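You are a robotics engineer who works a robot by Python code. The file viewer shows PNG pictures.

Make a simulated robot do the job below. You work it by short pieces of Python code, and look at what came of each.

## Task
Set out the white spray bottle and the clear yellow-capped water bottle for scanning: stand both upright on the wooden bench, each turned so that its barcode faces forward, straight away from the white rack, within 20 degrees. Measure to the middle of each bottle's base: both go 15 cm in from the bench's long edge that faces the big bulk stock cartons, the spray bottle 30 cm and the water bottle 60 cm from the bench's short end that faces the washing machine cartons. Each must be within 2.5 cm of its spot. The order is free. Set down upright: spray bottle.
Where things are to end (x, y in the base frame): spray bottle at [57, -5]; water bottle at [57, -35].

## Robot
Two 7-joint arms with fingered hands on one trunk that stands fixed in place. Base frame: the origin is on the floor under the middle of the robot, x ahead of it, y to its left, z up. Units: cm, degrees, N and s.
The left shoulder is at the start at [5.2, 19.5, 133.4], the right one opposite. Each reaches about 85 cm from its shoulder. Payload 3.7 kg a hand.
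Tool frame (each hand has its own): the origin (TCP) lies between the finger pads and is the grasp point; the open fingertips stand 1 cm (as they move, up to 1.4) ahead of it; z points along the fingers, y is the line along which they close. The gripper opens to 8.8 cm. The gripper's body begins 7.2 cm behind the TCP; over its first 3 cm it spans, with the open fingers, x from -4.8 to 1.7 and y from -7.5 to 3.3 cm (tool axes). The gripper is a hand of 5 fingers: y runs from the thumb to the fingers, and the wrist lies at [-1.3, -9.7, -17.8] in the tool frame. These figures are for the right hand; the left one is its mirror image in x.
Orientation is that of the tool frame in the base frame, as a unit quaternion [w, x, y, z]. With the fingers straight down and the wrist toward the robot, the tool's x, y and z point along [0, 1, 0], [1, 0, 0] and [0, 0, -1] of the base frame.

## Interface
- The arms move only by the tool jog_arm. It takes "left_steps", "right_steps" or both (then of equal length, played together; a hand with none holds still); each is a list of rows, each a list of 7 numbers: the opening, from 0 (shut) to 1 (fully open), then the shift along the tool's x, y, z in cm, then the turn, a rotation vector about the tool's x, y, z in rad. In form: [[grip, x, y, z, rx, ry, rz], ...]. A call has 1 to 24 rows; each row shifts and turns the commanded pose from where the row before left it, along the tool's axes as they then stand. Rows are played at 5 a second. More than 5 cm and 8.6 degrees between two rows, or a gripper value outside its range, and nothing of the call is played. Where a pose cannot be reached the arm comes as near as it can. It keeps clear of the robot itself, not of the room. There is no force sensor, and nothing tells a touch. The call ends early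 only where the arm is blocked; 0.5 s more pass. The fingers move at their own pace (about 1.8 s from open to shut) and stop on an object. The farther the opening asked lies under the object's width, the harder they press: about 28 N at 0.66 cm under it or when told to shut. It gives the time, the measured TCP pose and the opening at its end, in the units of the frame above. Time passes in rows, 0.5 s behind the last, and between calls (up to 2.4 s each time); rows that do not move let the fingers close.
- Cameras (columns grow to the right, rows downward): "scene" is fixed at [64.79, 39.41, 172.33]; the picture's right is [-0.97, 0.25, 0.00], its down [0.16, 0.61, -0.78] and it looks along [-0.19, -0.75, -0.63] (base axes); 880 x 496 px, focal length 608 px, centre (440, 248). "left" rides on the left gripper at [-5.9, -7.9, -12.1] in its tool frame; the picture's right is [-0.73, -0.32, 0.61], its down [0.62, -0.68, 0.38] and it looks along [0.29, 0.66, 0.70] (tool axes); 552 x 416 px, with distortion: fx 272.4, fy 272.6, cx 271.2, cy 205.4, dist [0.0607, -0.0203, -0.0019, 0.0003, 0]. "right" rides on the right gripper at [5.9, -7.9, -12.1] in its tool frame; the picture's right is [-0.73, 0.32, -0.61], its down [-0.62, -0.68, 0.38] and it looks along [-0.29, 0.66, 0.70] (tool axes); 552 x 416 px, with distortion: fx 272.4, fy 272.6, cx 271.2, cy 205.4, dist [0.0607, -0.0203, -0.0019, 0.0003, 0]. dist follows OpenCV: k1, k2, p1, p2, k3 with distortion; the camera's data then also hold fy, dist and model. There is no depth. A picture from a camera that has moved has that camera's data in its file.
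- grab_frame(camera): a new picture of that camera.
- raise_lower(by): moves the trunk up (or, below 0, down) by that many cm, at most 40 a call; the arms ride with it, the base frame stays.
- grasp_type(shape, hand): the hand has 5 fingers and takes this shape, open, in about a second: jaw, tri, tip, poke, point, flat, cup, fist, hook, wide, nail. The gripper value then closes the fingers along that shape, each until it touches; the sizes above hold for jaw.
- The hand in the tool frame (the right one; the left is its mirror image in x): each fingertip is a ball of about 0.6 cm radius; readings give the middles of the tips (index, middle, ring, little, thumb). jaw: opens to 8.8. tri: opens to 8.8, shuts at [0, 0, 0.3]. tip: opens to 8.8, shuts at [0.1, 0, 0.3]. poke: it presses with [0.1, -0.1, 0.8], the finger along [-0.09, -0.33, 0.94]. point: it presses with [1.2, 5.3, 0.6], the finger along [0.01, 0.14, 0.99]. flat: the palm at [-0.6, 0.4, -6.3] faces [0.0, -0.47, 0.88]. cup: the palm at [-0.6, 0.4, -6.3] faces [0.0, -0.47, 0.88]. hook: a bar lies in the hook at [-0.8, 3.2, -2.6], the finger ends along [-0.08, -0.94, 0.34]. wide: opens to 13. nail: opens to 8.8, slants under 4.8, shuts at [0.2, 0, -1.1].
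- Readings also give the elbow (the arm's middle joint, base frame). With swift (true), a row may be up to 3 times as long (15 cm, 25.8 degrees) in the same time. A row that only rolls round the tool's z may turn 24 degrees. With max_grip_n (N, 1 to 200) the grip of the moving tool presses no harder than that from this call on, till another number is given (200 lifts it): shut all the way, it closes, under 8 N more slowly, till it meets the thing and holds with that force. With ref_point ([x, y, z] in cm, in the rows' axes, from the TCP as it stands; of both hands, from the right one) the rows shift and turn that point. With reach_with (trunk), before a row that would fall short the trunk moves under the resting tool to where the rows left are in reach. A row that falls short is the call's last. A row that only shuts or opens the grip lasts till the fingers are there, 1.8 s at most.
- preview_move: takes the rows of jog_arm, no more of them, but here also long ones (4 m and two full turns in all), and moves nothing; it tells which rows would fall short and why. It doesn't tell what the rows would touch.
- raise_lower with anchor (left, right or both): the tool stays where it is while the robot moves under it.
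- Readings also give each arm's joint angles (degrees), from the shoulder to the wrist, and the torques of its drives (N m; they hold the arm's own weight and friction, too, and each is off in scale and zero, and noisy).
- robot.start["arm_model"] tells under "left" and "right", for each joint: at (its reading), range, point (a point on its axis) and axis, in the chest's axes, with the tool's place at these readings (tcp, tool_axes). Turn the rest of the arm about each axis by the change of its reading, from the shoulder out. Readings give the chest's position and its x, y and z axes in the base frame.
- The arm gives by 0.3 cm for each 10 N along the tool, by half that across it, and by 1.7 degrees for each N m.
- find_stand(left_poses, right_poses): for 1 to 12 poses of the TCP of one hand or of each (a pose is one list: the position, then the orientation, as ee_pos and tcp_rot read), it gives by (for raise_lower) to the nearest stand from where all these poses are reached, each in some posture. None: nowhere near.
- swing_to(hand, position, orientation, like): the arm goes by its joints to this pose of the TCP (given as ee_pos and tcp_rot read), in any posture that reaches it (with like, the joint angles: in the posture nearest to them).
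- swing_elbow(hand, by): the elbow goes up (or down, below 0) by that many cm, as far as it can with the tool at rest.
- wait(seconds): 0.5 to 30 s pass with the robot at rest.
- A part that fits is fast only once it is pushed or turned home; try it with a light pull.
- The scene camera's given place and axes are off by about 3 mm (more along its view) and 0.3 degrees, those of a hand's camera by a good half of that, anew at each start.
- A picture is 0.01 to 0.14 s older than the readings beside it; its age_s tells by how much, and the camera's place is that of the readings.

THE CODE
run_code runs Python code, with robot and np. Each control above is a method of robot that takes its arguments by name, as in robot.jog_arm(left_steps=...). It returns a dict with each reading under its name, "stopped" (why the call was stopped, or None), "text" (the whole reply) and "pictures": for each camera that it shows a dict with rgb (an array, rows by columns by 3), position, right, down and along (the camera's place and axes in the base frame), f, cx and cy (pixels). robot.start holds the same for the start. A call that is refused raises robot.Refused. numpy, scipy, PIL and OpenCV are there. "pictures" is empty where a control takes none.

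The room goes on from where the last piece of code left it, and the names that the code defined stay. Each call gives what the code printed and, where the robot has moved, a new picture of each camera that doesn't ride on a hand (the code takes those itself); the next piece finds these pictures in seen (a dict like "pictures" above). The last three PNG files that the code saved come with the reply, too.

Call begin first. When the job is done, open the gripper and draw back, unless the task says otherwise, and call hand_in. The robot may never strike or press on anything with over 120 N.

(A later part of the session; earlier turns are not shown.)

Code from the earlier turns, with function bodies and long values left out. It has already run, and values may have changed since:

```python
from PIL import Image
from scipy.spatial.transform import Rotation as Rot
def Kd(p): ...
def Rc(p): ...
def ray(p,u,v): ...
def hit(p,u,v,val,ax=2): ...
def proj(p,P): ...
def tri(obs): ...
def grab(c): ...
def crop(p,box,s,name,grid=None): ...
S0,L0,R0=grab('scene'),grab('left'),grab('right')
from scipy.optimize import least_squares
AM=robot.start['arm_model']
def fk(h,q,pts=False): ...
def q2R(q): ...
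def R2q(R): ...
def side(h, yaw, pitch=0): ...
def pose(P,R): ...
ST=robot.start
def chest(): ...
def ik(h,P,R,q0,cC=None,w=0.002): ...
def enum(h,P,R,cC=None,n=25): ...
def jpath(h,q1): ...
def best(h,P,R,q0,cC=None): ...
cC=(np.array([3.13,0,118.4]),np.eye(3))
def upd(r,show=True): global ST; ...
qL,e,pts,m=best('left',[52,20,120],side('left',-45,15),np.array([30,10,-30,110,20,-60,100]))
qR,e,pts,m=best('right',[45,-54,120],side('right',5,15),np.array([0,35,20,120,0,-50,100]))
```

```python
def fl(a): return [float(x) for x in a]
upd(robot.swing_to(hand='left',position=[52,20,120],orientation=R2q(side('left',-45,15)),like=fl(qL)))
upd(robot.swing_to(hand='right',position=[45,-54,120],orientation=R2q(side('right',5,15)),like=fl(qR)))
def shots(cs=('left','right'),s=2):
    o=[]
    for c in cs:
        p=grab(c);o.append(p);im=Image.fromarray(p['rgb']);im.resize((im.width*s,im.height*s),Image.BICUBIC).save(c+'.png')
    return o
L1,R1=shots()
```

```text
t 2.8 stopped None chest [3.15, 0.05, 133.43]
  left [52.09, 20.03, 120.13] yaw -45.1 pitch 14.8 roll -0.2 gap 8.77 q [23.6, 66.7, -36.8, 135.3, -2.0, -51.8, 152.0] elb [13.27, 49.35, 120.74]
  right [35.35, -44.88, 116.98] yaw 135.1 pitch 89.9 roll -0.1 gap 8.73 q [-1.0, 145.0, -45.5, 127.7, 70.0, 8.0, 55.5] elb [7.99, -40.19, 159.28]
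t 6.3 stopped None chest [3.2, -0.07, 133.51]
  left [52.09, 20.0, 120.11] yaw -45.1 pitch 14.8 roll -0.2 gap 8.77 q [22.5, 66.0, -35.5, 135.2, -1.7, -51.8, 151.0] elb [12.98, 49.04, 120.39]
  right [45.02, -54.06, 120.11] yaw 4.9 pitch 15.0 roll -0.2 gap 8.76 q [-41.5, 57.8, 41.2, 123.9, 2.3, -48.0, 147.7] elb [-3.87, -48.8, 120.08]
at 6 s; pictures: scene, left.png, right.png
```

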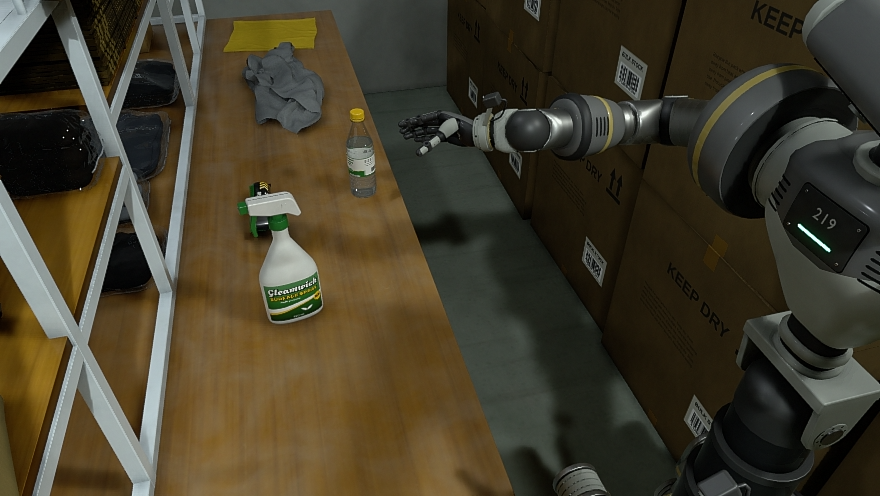

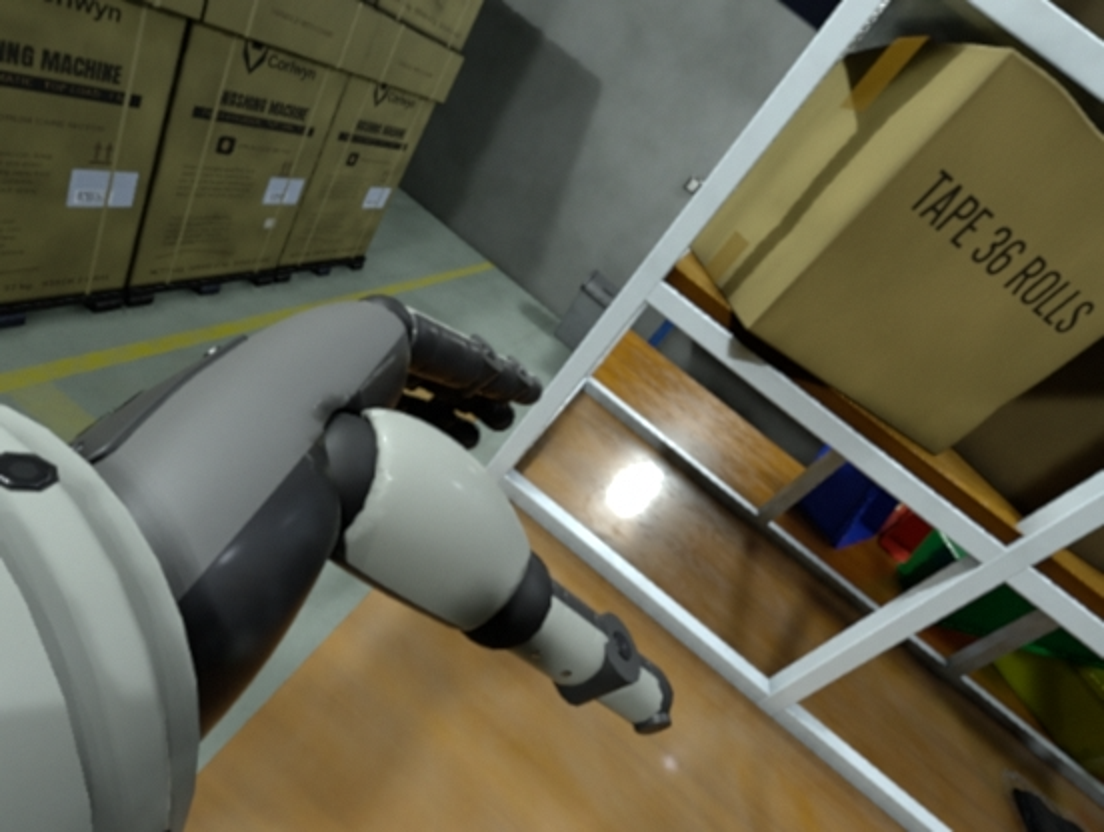

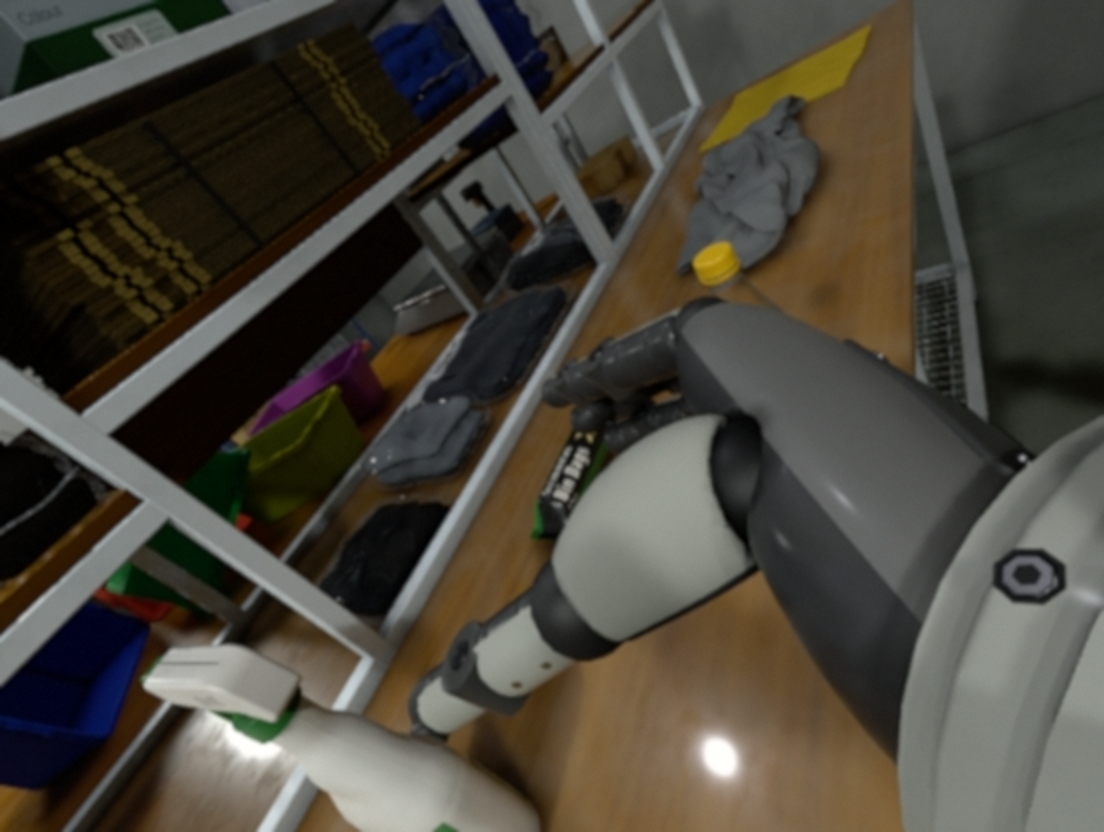

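```python
def cur(h): return np.array(ST[h+'_ee_pos']),q2R(ST[h+'_tcp_rot'])
GRIP={'left':1.0,'right':1.0}
def rows_for(h,wps,step=2.5,ang=5,grip=None,start=None):
    P,R=start if start else cur(h);rows=[];g=GRIP[h] if grip is None else grip
    for P1,R1 in wps:
        P1=np.array(P1,float);R1=R if R1 is None else R1
        rv=Rot.from_matrix(R.T@R1).as_rotvec()
        n=int(max(1,np.ceil(np.linalg.norm(P1-P)/step-1e-6),np.ceil(np.degrees(np.linalg.norm(rv))/ang-1e-6)))
        d=(P1-P)/n;Rk=R.copy()
        for k in range(n):
            rows.append([g]+fl(Rk.T@d)+fl(rv/n));Rk=Rk@Rot.from_rotvec(rv/n).as_matrix()
        P,R=P1,R1
    return rows
def move(h,wps,step=2.5,ang=5,grip=None,show=True,**kw):
    rows=rows_for(h,wps,step,ang,grip)
    if grip is not None: GRIP[h]=grip
    for i in range(0,len(rows),24):
        r=robot.jog_arm(**{h+'_steps':rows[i:i+24]},**kw);upd(r,False)
        if r['stopped']: print('STOPPED',r['text']);break
    upd(r,show);return r
def prev(h,wps,start=None):
    rows=rows_for(h,wps,400,170,start=start)
    print(robot.preview_move(**{h+'_steps':rows})['text'])
r=upd(robot.raise_lower(by=-14));print(r['chest axes'],r['trunk travel left (down, up)'])
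L2,R2=shots()
```

```text
t 8.6 stopped None chest [11.07, -0.11, 119.58]
  left [53.57, 19.92, 100.72] yaw -47.0 pitch 20.1 roll -5.2 gap 8.77 q [6.6, 47.2, -5.6, 143.3, 8.2, -55.2, 122.4] elb [12.23, 43.69, 95.88]
  right [44.88, -53.9, 106.16] yaw 4.8 pitch 14.6 roll -0.0 gap 8.76 q [-4.5, 23.9, 54.3, 133.0, 27.6, -54.5, 92.2] elb [4.36, -35.15, 90.77]
[[0.9627, 0.0, -0.2707], [0.0, 1.0, 0.0001], [0.2707, -0.0001, 0.9627]] [-21.0, 20.6]
at 9 s; pictures: scene, left.png, right.png
```

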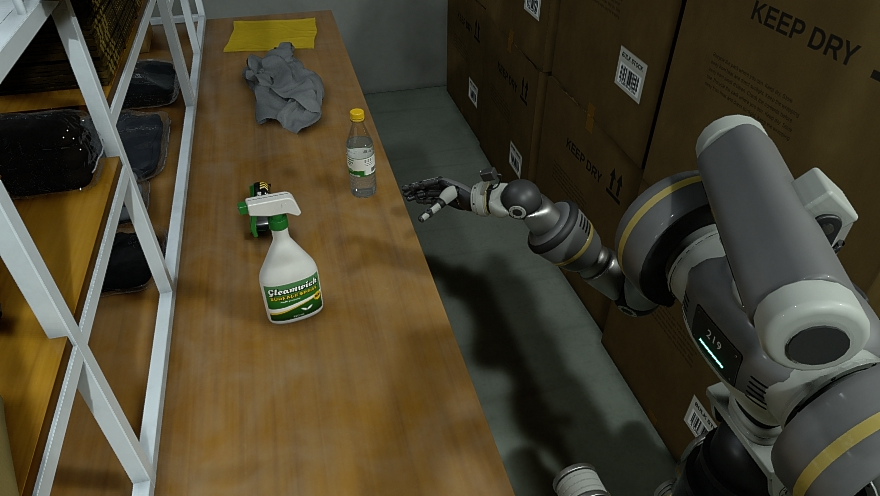

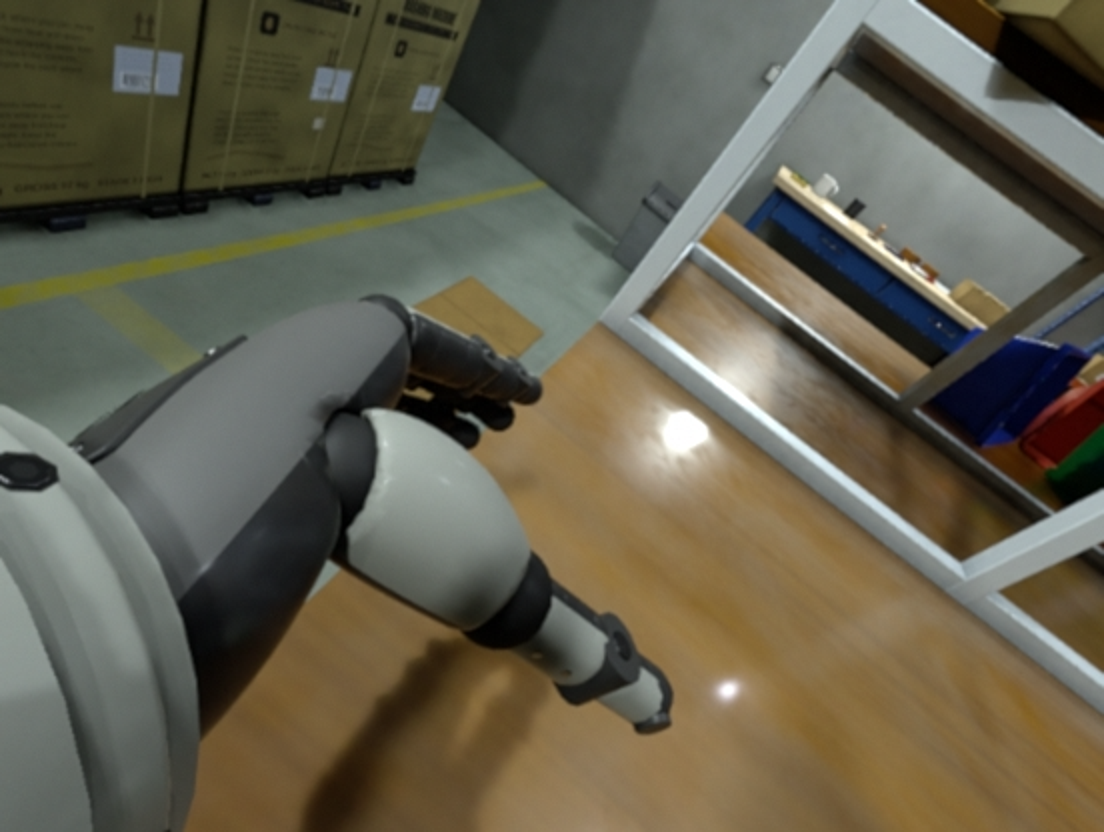

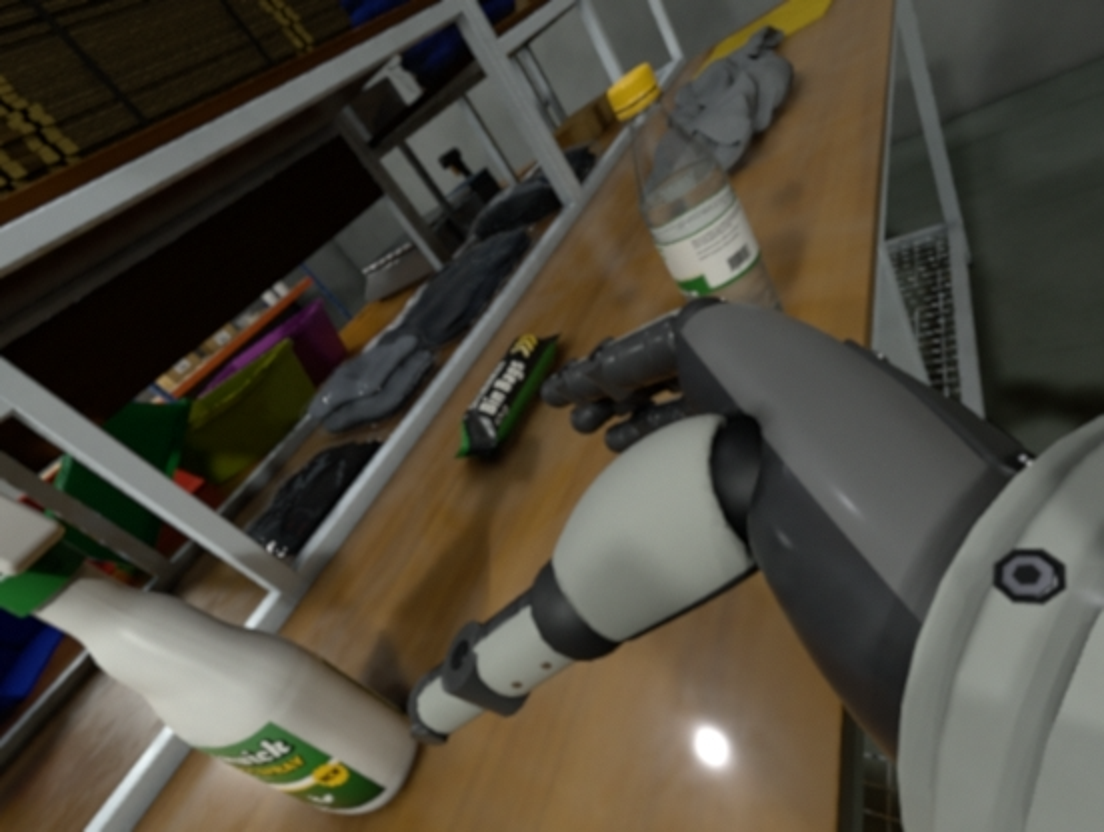

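```python
move('left',[([60,24,112],side('left',-45,15))])
move('right',[([50,-53.5,106],side('right',25,15))])
R3=grab('right');S1=grab('scene')
crop(R3,(0,130,330,416),4,'a.png',20)
crop(R2,(0,240,240,416),5,'b.png',20)
```

```text
t 10.2 stopped None chest [11.06, 0.0, 119.42]
  left [59.95, 24.14, 111.78] yaw -44.9 pitch 15.1 roll -0.3 gap 8.77 q [26.3, 54.9, -3.1, 135.7, 23.7, -55.7, 120.8] elb [19.54, 46.42, 100.58]
  right [45.1, -54.07, 106.11] yaw 5.0 pitch 14.9 roll -0.1 gap 8.76 q [-4.5, 23.9, 54.1, 132.8, 27.4, -54.4, 92.2] elb [4.61, -34.96, 90.83]
t 11.7 stopped None chest [11.05, 0.02, 119.42]
  left [59.92, 24.11, 111.74] yaw -44.9 pitch 15.1 roll -0.3 gap 8.77 q [26.3, 54.8, -3.2, 135.8, 23.5, -55.7, 120.8] elb [19.54, 46.42, 100.58]
  right [49.89, -53.39, 105.89] yaw 25.0 pitch 15.2 roll 0.3 gap 8.76 q [-10.6, 38.4, 51.9, 118.5, 57.1, -40.8, 76.1] elb [3.81, -42.12, 95.83]
at 12 s; pictures: scene, a.png, b.png
```

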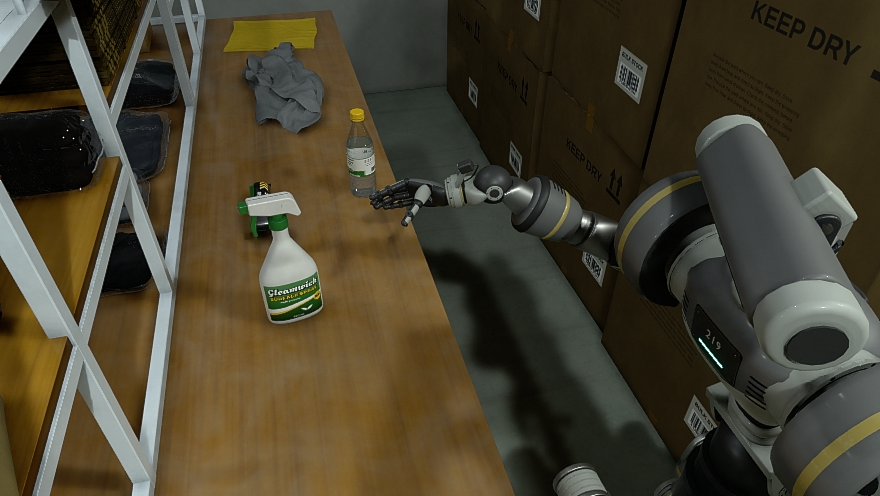

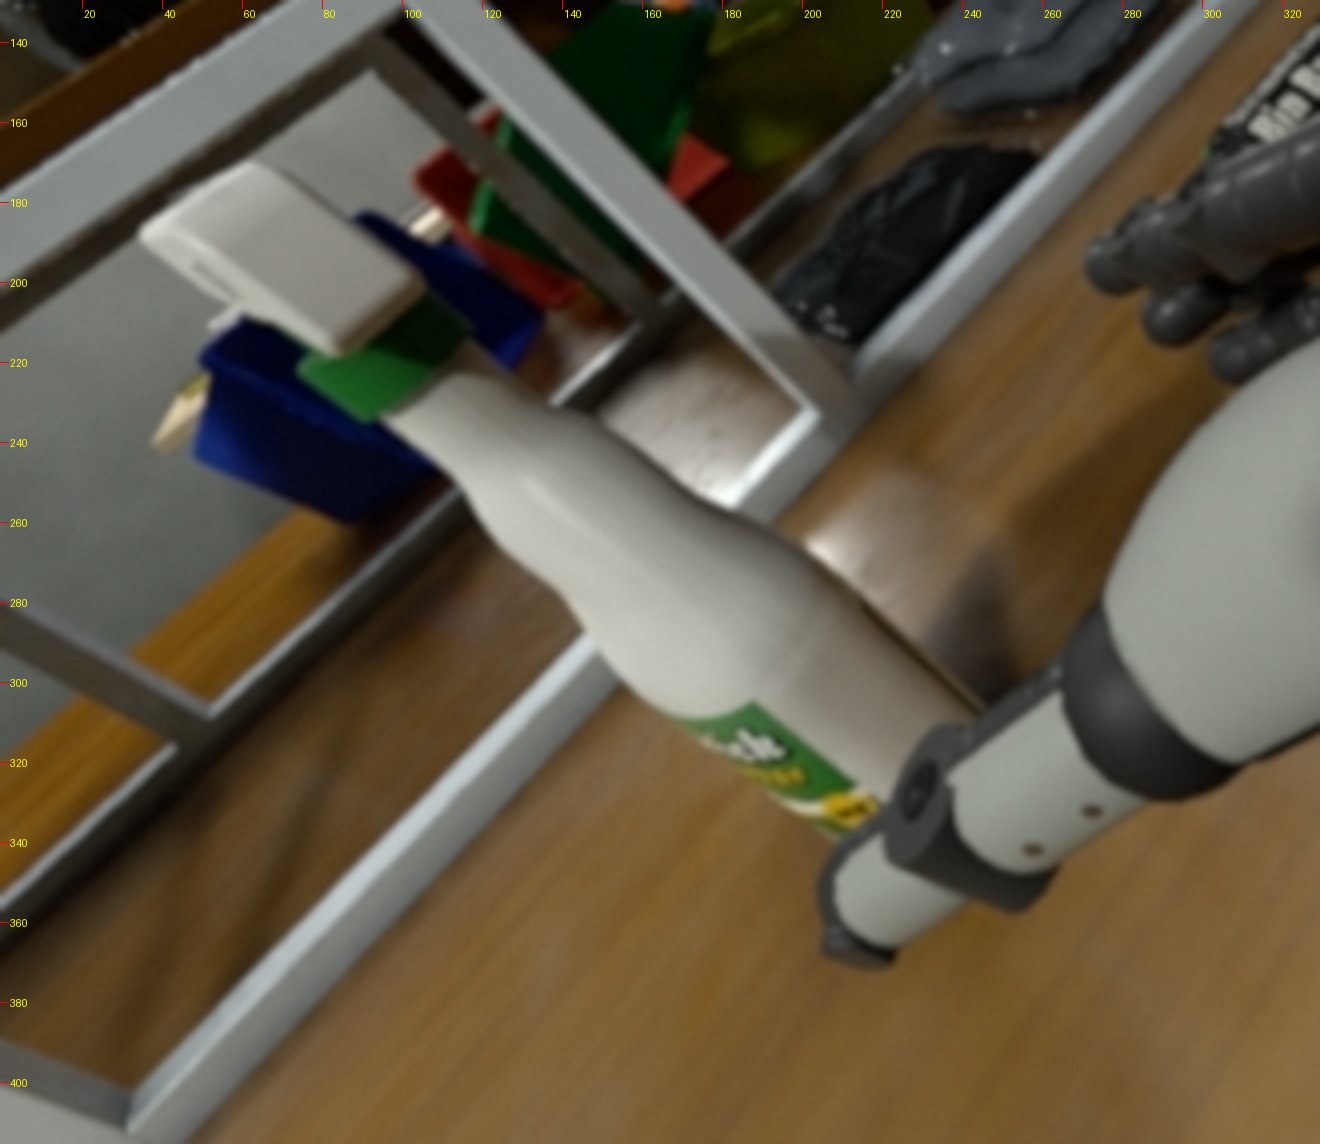

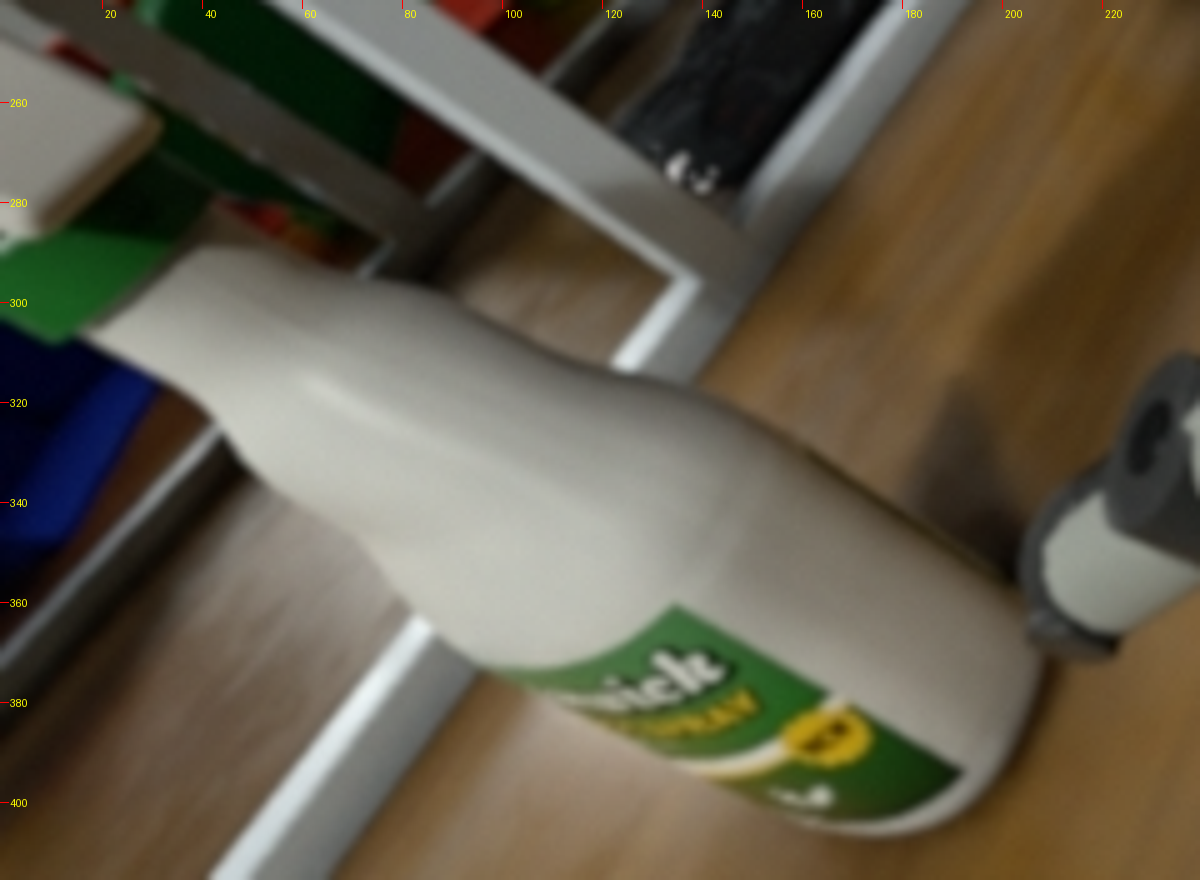

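```python
def sup(cx,cy,yaw,a,b,n=2.6,N=120):
    t=np.linspace(0,2*np.pi,N);x=a*np.sign(np.cos(t))*abs(np.cos(t))**(2/n);y=b*np.sign(np.sin(t))*abs(np.sin(t))**(2/n)
    c,s=np.cos(np.radians(yaw)),np.sin(np.radians(yaw));return np.c_[cx+c*x-s*y,cy+s*x+c*y]
def tang(obs,par,n=2.6):
    cx,cy,yaw,a,b=par;res=[];m=n/(n-1);c,s=np.cos(np.radians(yaw)),np.sin(np.radians(yaw))
    for p,u,v in obs:
        o,r=ray(p,u,v);nn=np.array([-r[1],r[0]]);nn/=np.linalg.norm(nn)
        d=abs(nn@(np.array([cx,cy])-o[:2]));h=(abs(a*(nn@[c,s]))**m+abs(b*(nn@[-s,c]))**m)**(1/m)
        res.append(d-h)
    return np.array(res)
obs=[(S0,261.3,290),(S0,320,290),(R0,252,146.5),(R0,275,175.5),(R2,180,343),(R2,120,386),(R3,225,290),(R3,185,323),(L0,500.5,10)]
s=least_squares(lambda x:np.r_[tang(obs,x),0.02*(x[2]-14)],[70,-48.5,14,5,3]);print(s.x,s.fun)
SP=s.x
def overlay(p,polys,box,sc,name):
    from PIL import ImageDraw
    im=crop(p,box,sc,name,20);d=ImageDraw.Draw(im)
    for P in polys:
        uv=(proj(p,P)-np.array(box[:2])+.5)*sc
        d.line([tuple(x) for x in uv],fill=(255,0,255),width=1)
    im.save(name);return im
def rings(par,zs,n=2.6): 
    e=sup(*par,n=n);return [np.c_[e,np.full(len(e),z)] for z in zs]
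overlay(S0,rings(SP,[88,98.5]),(220,170,350,340),6,'a.png')
overlay(R2,rings(SP,[88,98.5]),(0,240,240,416),5,'b.png')
print('label corner top',tri([(R2,134.5,360.5),(R0,270,157),(R3,188,305),(S0,316.5,271)]))
print('label corner bot',tri([(R2,192,393.5),(R0,244,179),(S0,321,305.5)]))
print('collar',tri([(R3,96,219),(R0,328,104),(S0,278,222),(R1,130,358)]))
print('cap',tri([(R2,317,46),(R1,358,131),(S0,356.5,114.5)]))
print('barcode',tri([(R2,370,129.5),(S0,373,167.5),(R0,383,357)]))
```

```text
[ 70.9  -48.41   7.89   5.09   3.05] [ 0.24 -0.04  0.27  0.12  0.08 -0.04 -0.23  0.02 -0.42 -0.12]
label corner top (array([ 65.67, -47.76,  98.38]), [0.07, 0.36, 0.17, 0.53])
label corner bot (array([ 65.88, -47.84,  89.59]), [0.08, 0.44, 0.51])
collar (array([ 70.69, -48.18, 110.2 ]), [0.03, 0.19, 0.51, 0.34])
cap (array([ 51.5 , -88.58, 108.81]), [0.37, 0.48, 0.26])
barcode (array([ 49.07, -86.77,  95.16]), [0.18, 0.3, 0.41])
at 12 s; pictures: a.png, b.png
```

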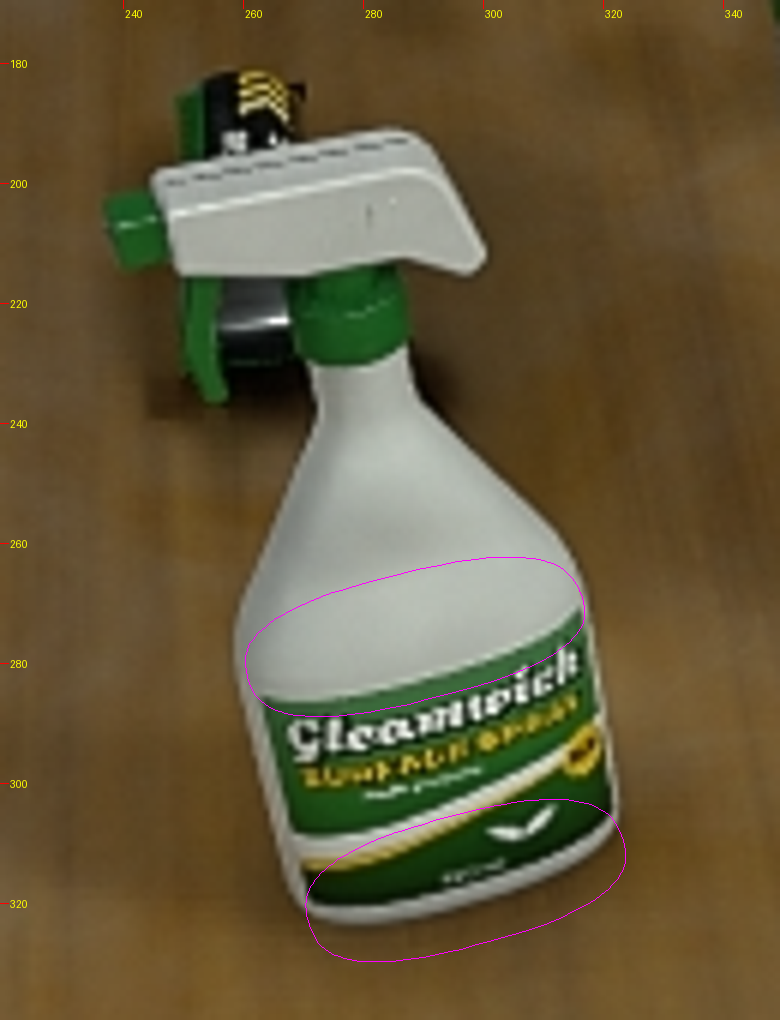

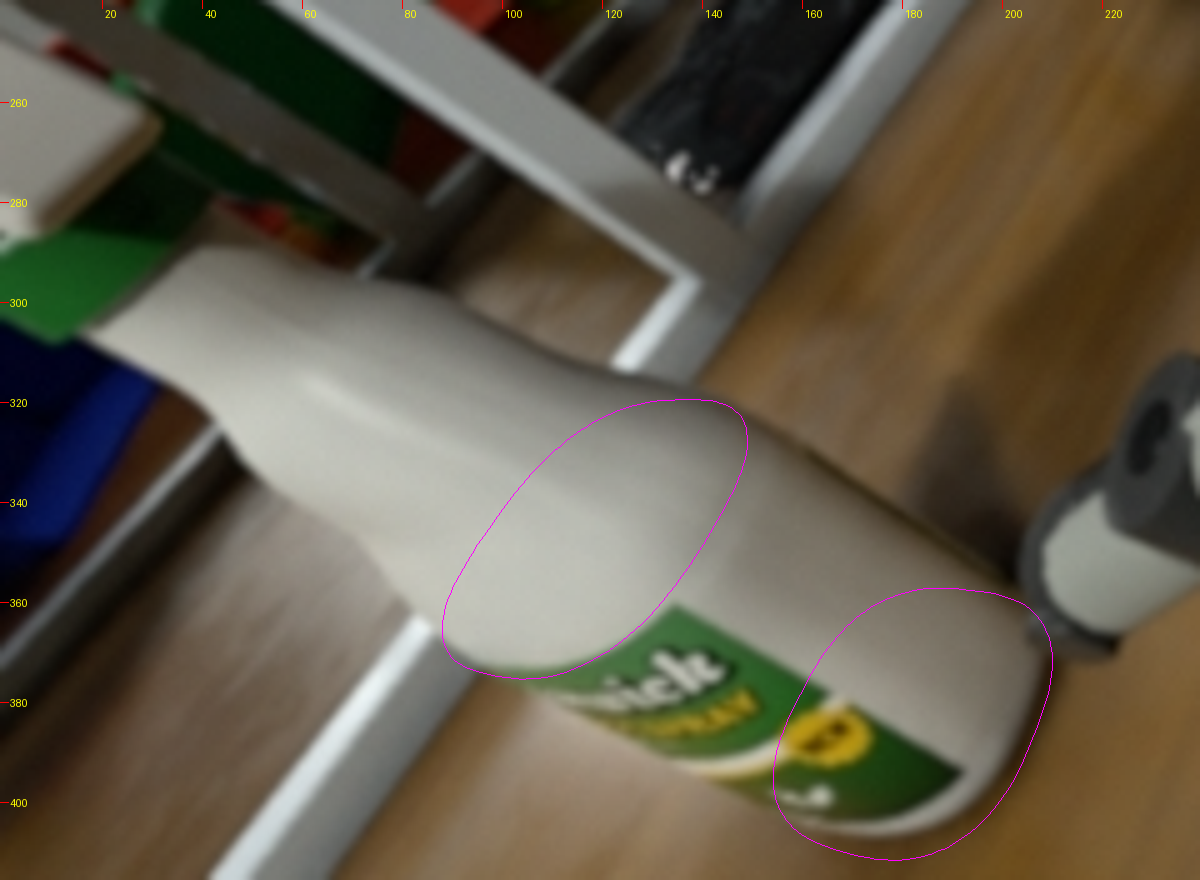

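```python
a=hit(S0,316.5,271,98.6);b=hit(S0,263.5,285.7,98.6);print(a,b,np.degrees(np.arctan2(*(b-a)[1::-1])),(a+b)/2)
a=hit(S0,321,305.5,89.8);b=hit(S0,270,318.5,89.8);print(a,b,np.degrees(np.arctan2(*(b-a)[1::-1])),(a+b)/2)
def dirv(y): return np.array([np.cos(np.radians(y)),np.sin(np.radians(y)),0])
G=np.array([70.5,-48.55,98.5]);YAW=12
prev('right',[(G-10*dirv(YAW),side('right',YAW,15)),(G,None),(G+[0,0,4],None),([66,-30,102.5],side('right',5,15)),([66,-9,102.5],side('right',-10,15)),([66,-9,98.5],None)])
move('right',[(G-10*dirv(YAW),side('right',YAW,15))],step=2)
R4,=shots(['right'])
```

```text
[ 65.89 -48.25  98.6 ] [ 75.47 -46.56  98.6 ] 9.995468165910518 [ 70.68 -47.4   98.6 ]
[ 66.14 -48.26  89.8 ] [ 75.82 -47.12  89.8 ] 6.707842144777465 [ 70.98 -47.69  89.8 ]
every row is in reach
right fingertips at the last pose, as now bent (base frame): [[65.5, -13.9, 99.1], [65.2, -14.0, 97.7], [64.6, -13.8, 96.4], [62.8, -13.3, 95.6], [67.0, -4.1, 98.7]]
t 13.5 stopped None chest [11.03, 0.0, 119.42]
  left [59.94, 24.07, 111.77] yaw -45.0 pitch 15.0 roll -0.2 gap 8.77 q [26.3, 54.8, -3.2, 135.8, 23.5, -55.8, 120.8] elb [19.54, 46.42, 100.58]
  right [60.78, -50.63, 98.65] yaw 12.1 pitch 14.9 roll 0.1 gap 8.76 q [16.3, 22.7, 30.3, 109.7, 14.9, -42.3, 87.5] elb [16.08, -33.88, 88.65]
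at 13 s; pictures: scene, right.png
```

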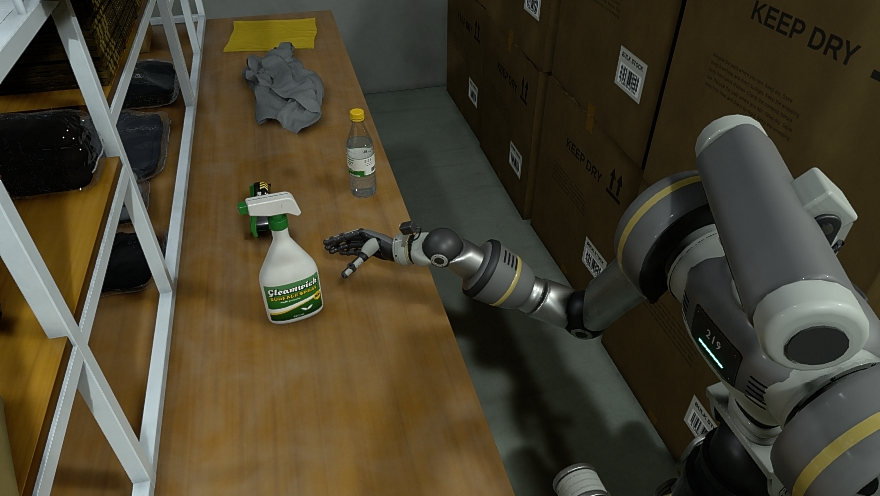

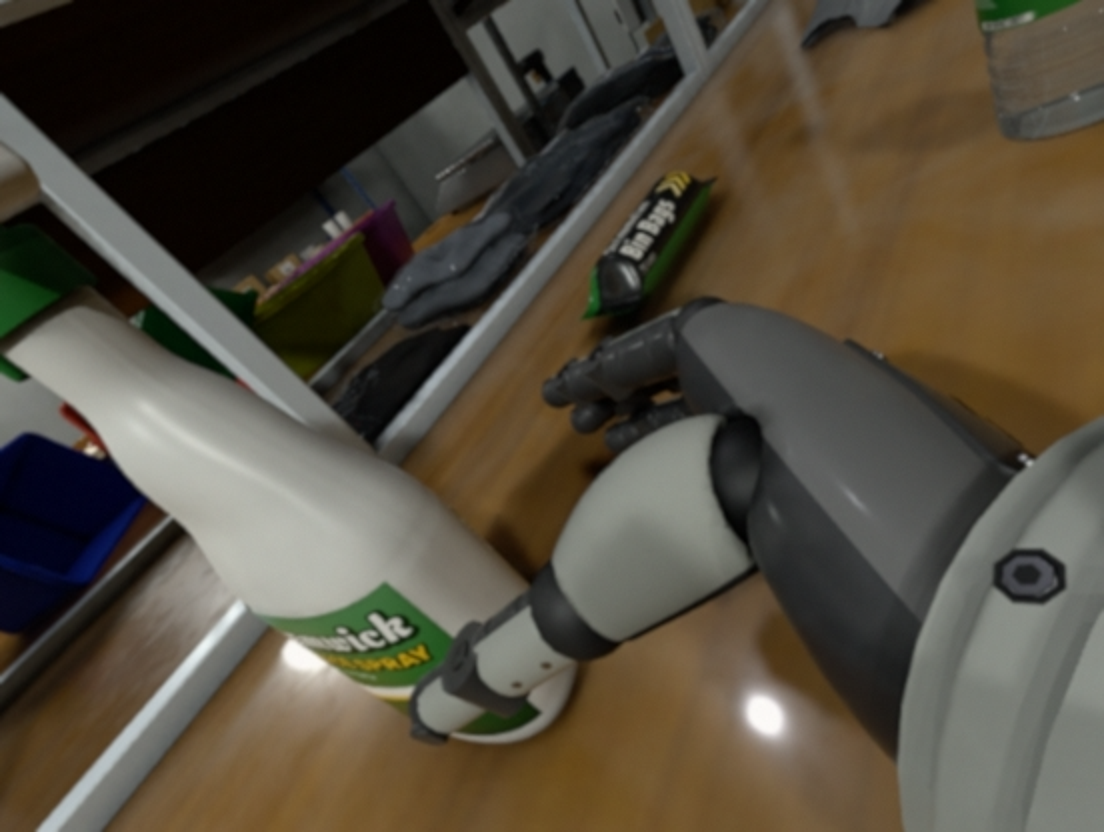

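```python
obs2=obs+[(R4,248,275),(R4,165,336)]
w=np.array([1,1,.5,.5,1,1,1,1,.3,2,2])
s=least_squares(lambda x:np.r_[w*tang(obs2,x),0.05*(x[2]-10)],[70,-48.5,10,5,3]);print(s.x,s.fun);SP=s.x
print(tri([(R2,134.5,360.5),(R4,192.5,291.5),(R3,188,305)]))
overlay(R4,rings(SP,[88.3,98.5]),(60,200,320,400),4,'a.png')
YAW=10;G=np.array([70.5,-48.5,98.5])
move('right',[(G-9*dirv(YAW),side('right',YAW,15)),(G-4*dirv(YAW),None)],step=1.2)
R5,=shots(['right']);S2=grab('scene');crop(S2,(220,170,420,340),5,'b.png',20)
```

```text
[ 70.9  -48.39  13.9    5.29   2.99] [ 0.02 -0.2   0.01 -0.07 -0.12 -0.18 -0.39 -0.01 -0.22  0.33  0.15  0.2 ]
(array([ 65.26, -47.72,  98.44]), [0.13, 0.13, 0.05])
t 15.1 stopped None chest [11.09, 0.01, 119.37]
  left [59.96, 24.09, 111.74] yaw -44.9 pitch 15.1 roll -0.3 gap 8.77 q [26.3, 54.9, -3.1, 135.9, 23.6, -55.8, 120.8] elb [19.57, 46.66, 100.58]
  right [66.52, -49.08, 98.45] yaw 9.8 pitch 15.2 roll -0.1 gap 8.76 q [27.1, 18.8, 25.0, 102.2, 4.6, -42.6, 88.8] elb [21.52, -31.27, 89.11]
at 15 s; pictures: scene, a.png, right.png, b.png
```

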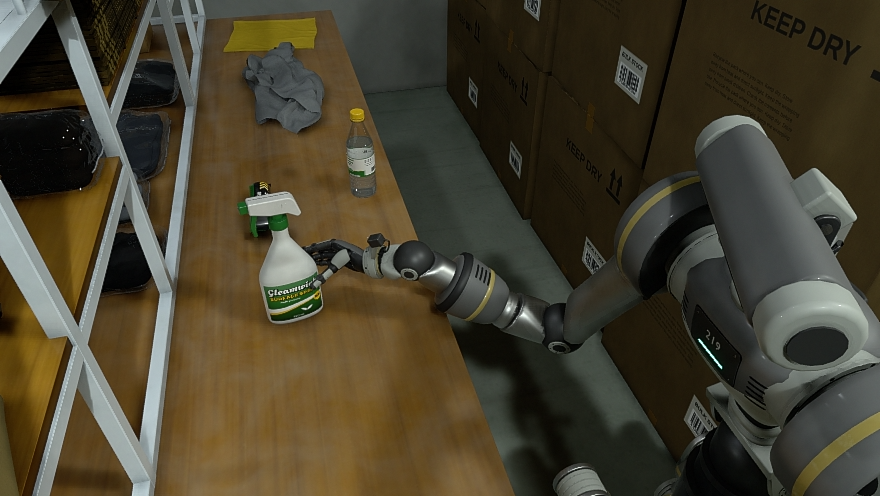

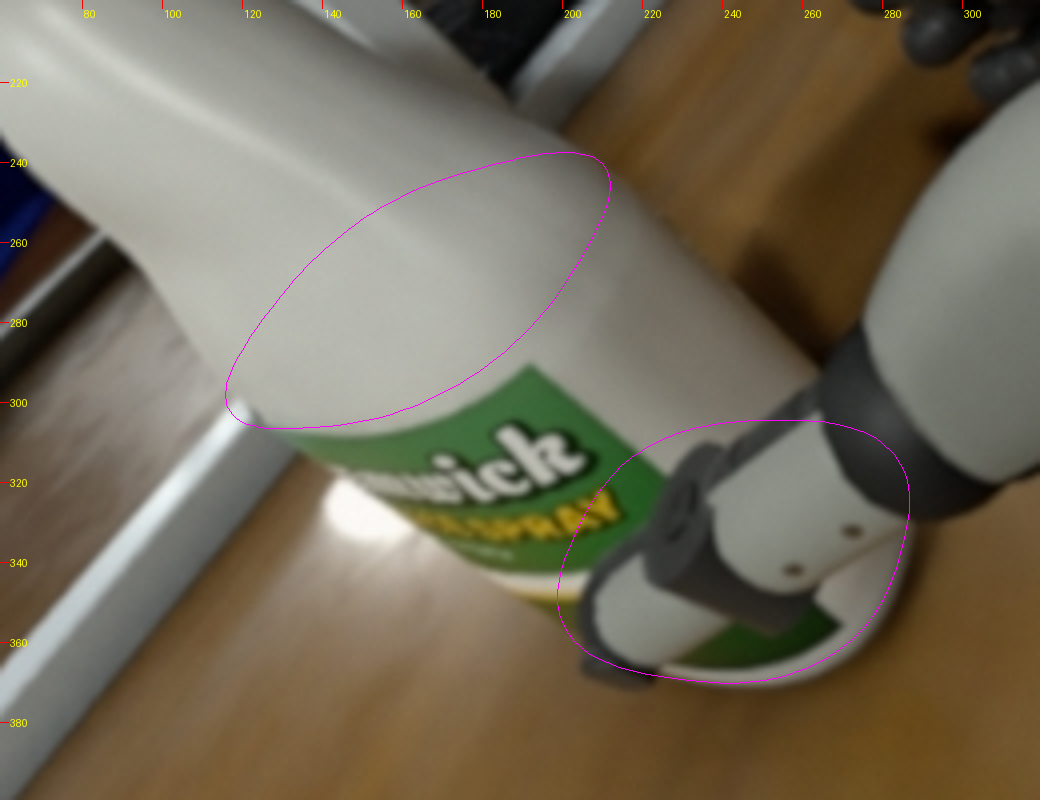

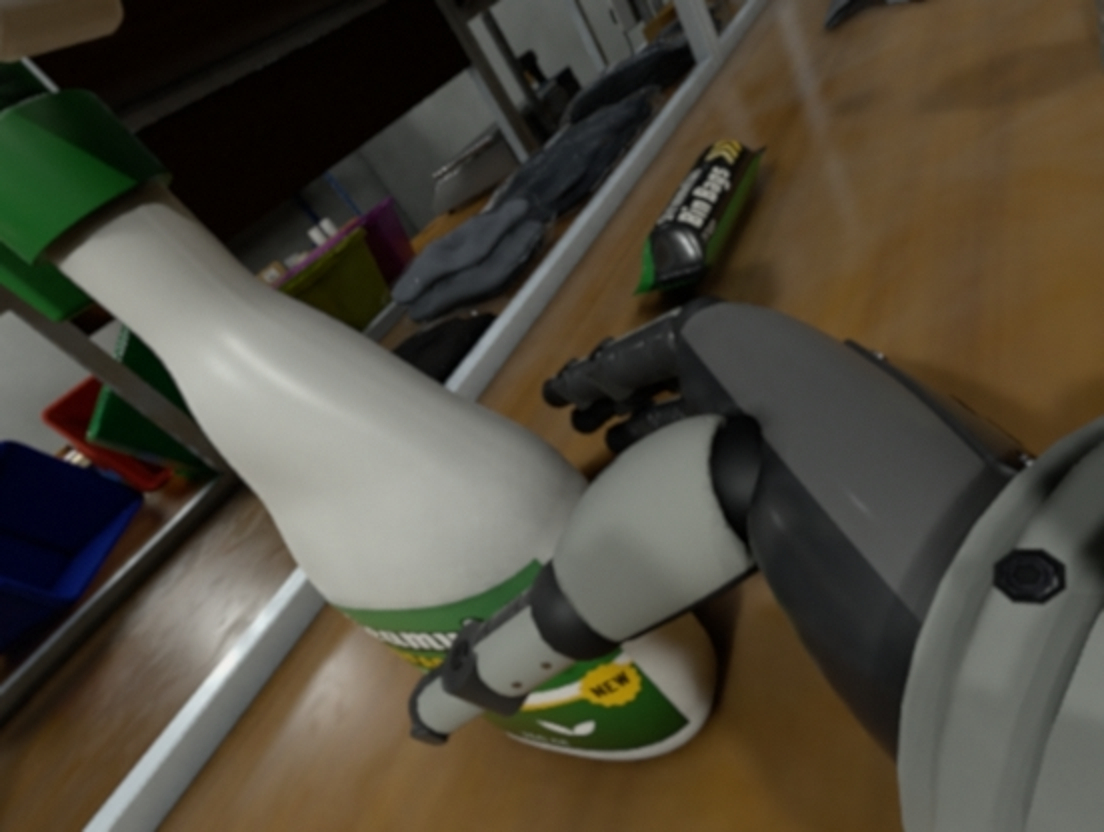

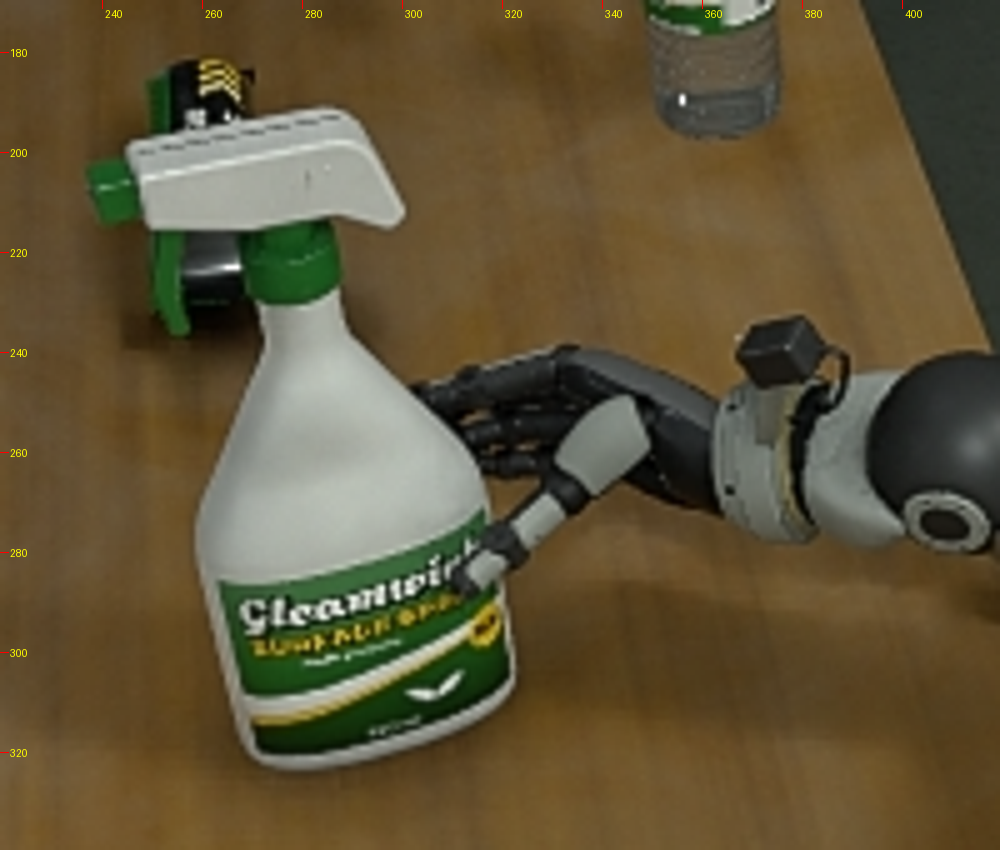

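```python
move('right',[(G-0.3*dirv(YAW),side('right',YAW,15))],step=0.7)
R6,=shots(['right']);S3=grab('scene');crop(S3,(220,170,420,340),5,'b.png',20)
```

```text
t 16.7 stopped None chest [11.06, 0.02, 119.4]
  left [59.95, 24.1, 111.74] yaw -45.0 pitch 15.0 roll -0.2 gap 8.77 q [26.3, 54.8, -3.1, 135.8, 23.5, -55.8, 120.8] elb [19.47, 46.56, 100.51]
  right [70.33, -48.67, 98.32] yaw 9.7 pitch 15.2 roll -0.1 gap 8.78 q [33.1, 18.6, 21.9, 95.0, 1.2, -40.6, 89.9] elb [25.01, -31.25, 89.98]
at 17 s; pictures: scene, right.png, b.png
```

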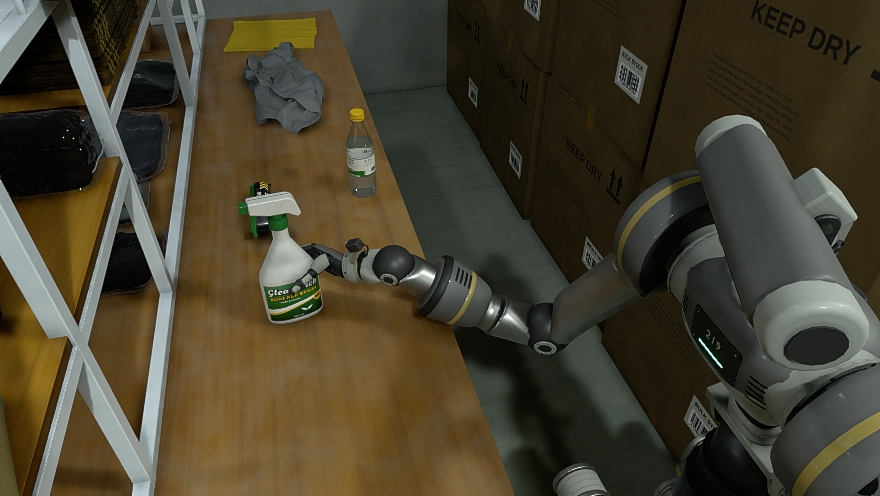

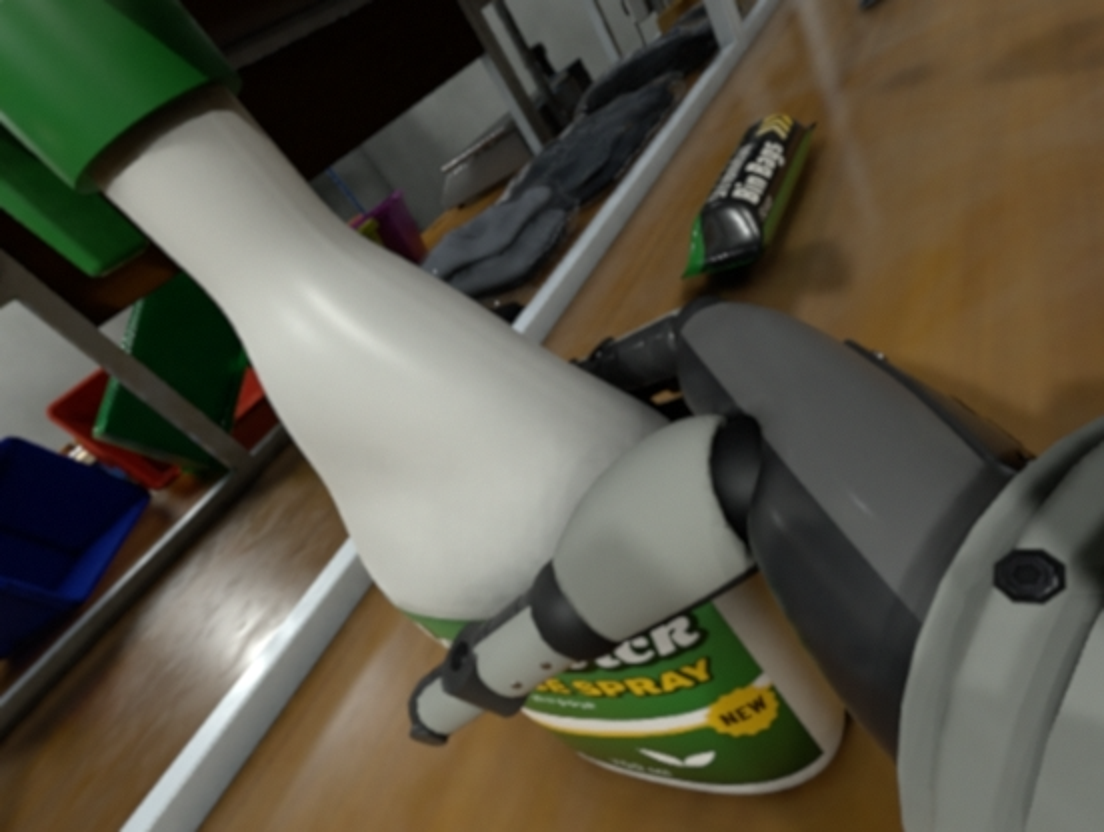

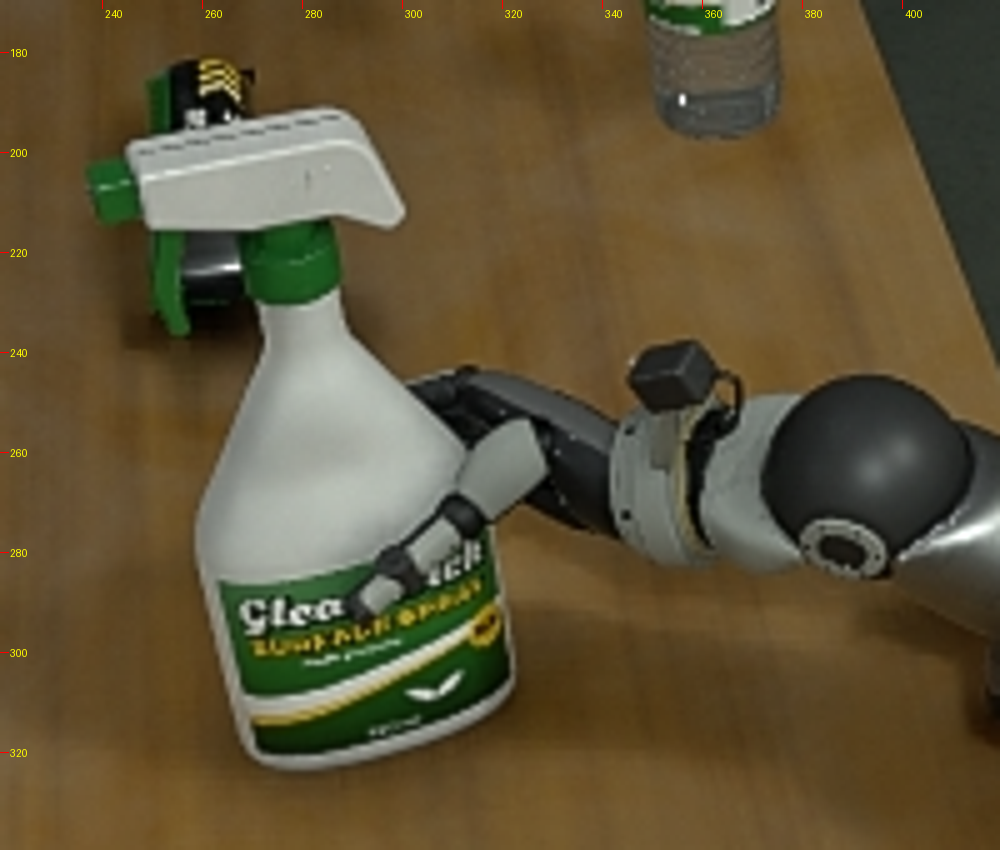

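```python
def grip(h,g,n=None,extra=1):
    GRIP[h]=g;kw={'max_grip_n':n} if n else {}
    r=robot.jog_arm(**{h+'_steps':[[g,0,0,0,0,0,0]]*(1+extra)},**kw);upd(r);print(r[h+'_fingertips'],r[h+'_joint torques']);return r
grip('right',0.0,6,4)
R7,=shots(['right']);S4=grab('scene');crop(S4,(220,170,420,340),5,'b.png',20)
```

```text
t 19.1 stopped None chest [11.07, 0.0, 119.4]
  left [59.97, 24.08, 111.73] yaw -45.0 pitch 15.0 roll -0.2 gap 8.77 q [26.3, 54.8, -3.1, 135.8, 23.5, -55.8, 120.8] elb [19.47, 46.56, 100.51]
  right [70.37, -48.72, 98.33] yaw 9.7 pitch 15.2 roll -0.1 gap 5.97 q [33.2, 18.6, 21.9, 94.9, 1.1, -40.6, 89.9] elb [25.09, -30.97, 90.21]
[[0.49, 2.71, 0.36], [-0.82, 2.81, 0.3], [-2.19, 2.82, 0.1], [-3.63, 3.37, -1.01], [0.03, -4.0, 0.38]] [9.54, 5.87, 1.25, 6.3, 0.15, 0.69, 0.01]
at 19 s; pictures: scene, right.png, b.png
```

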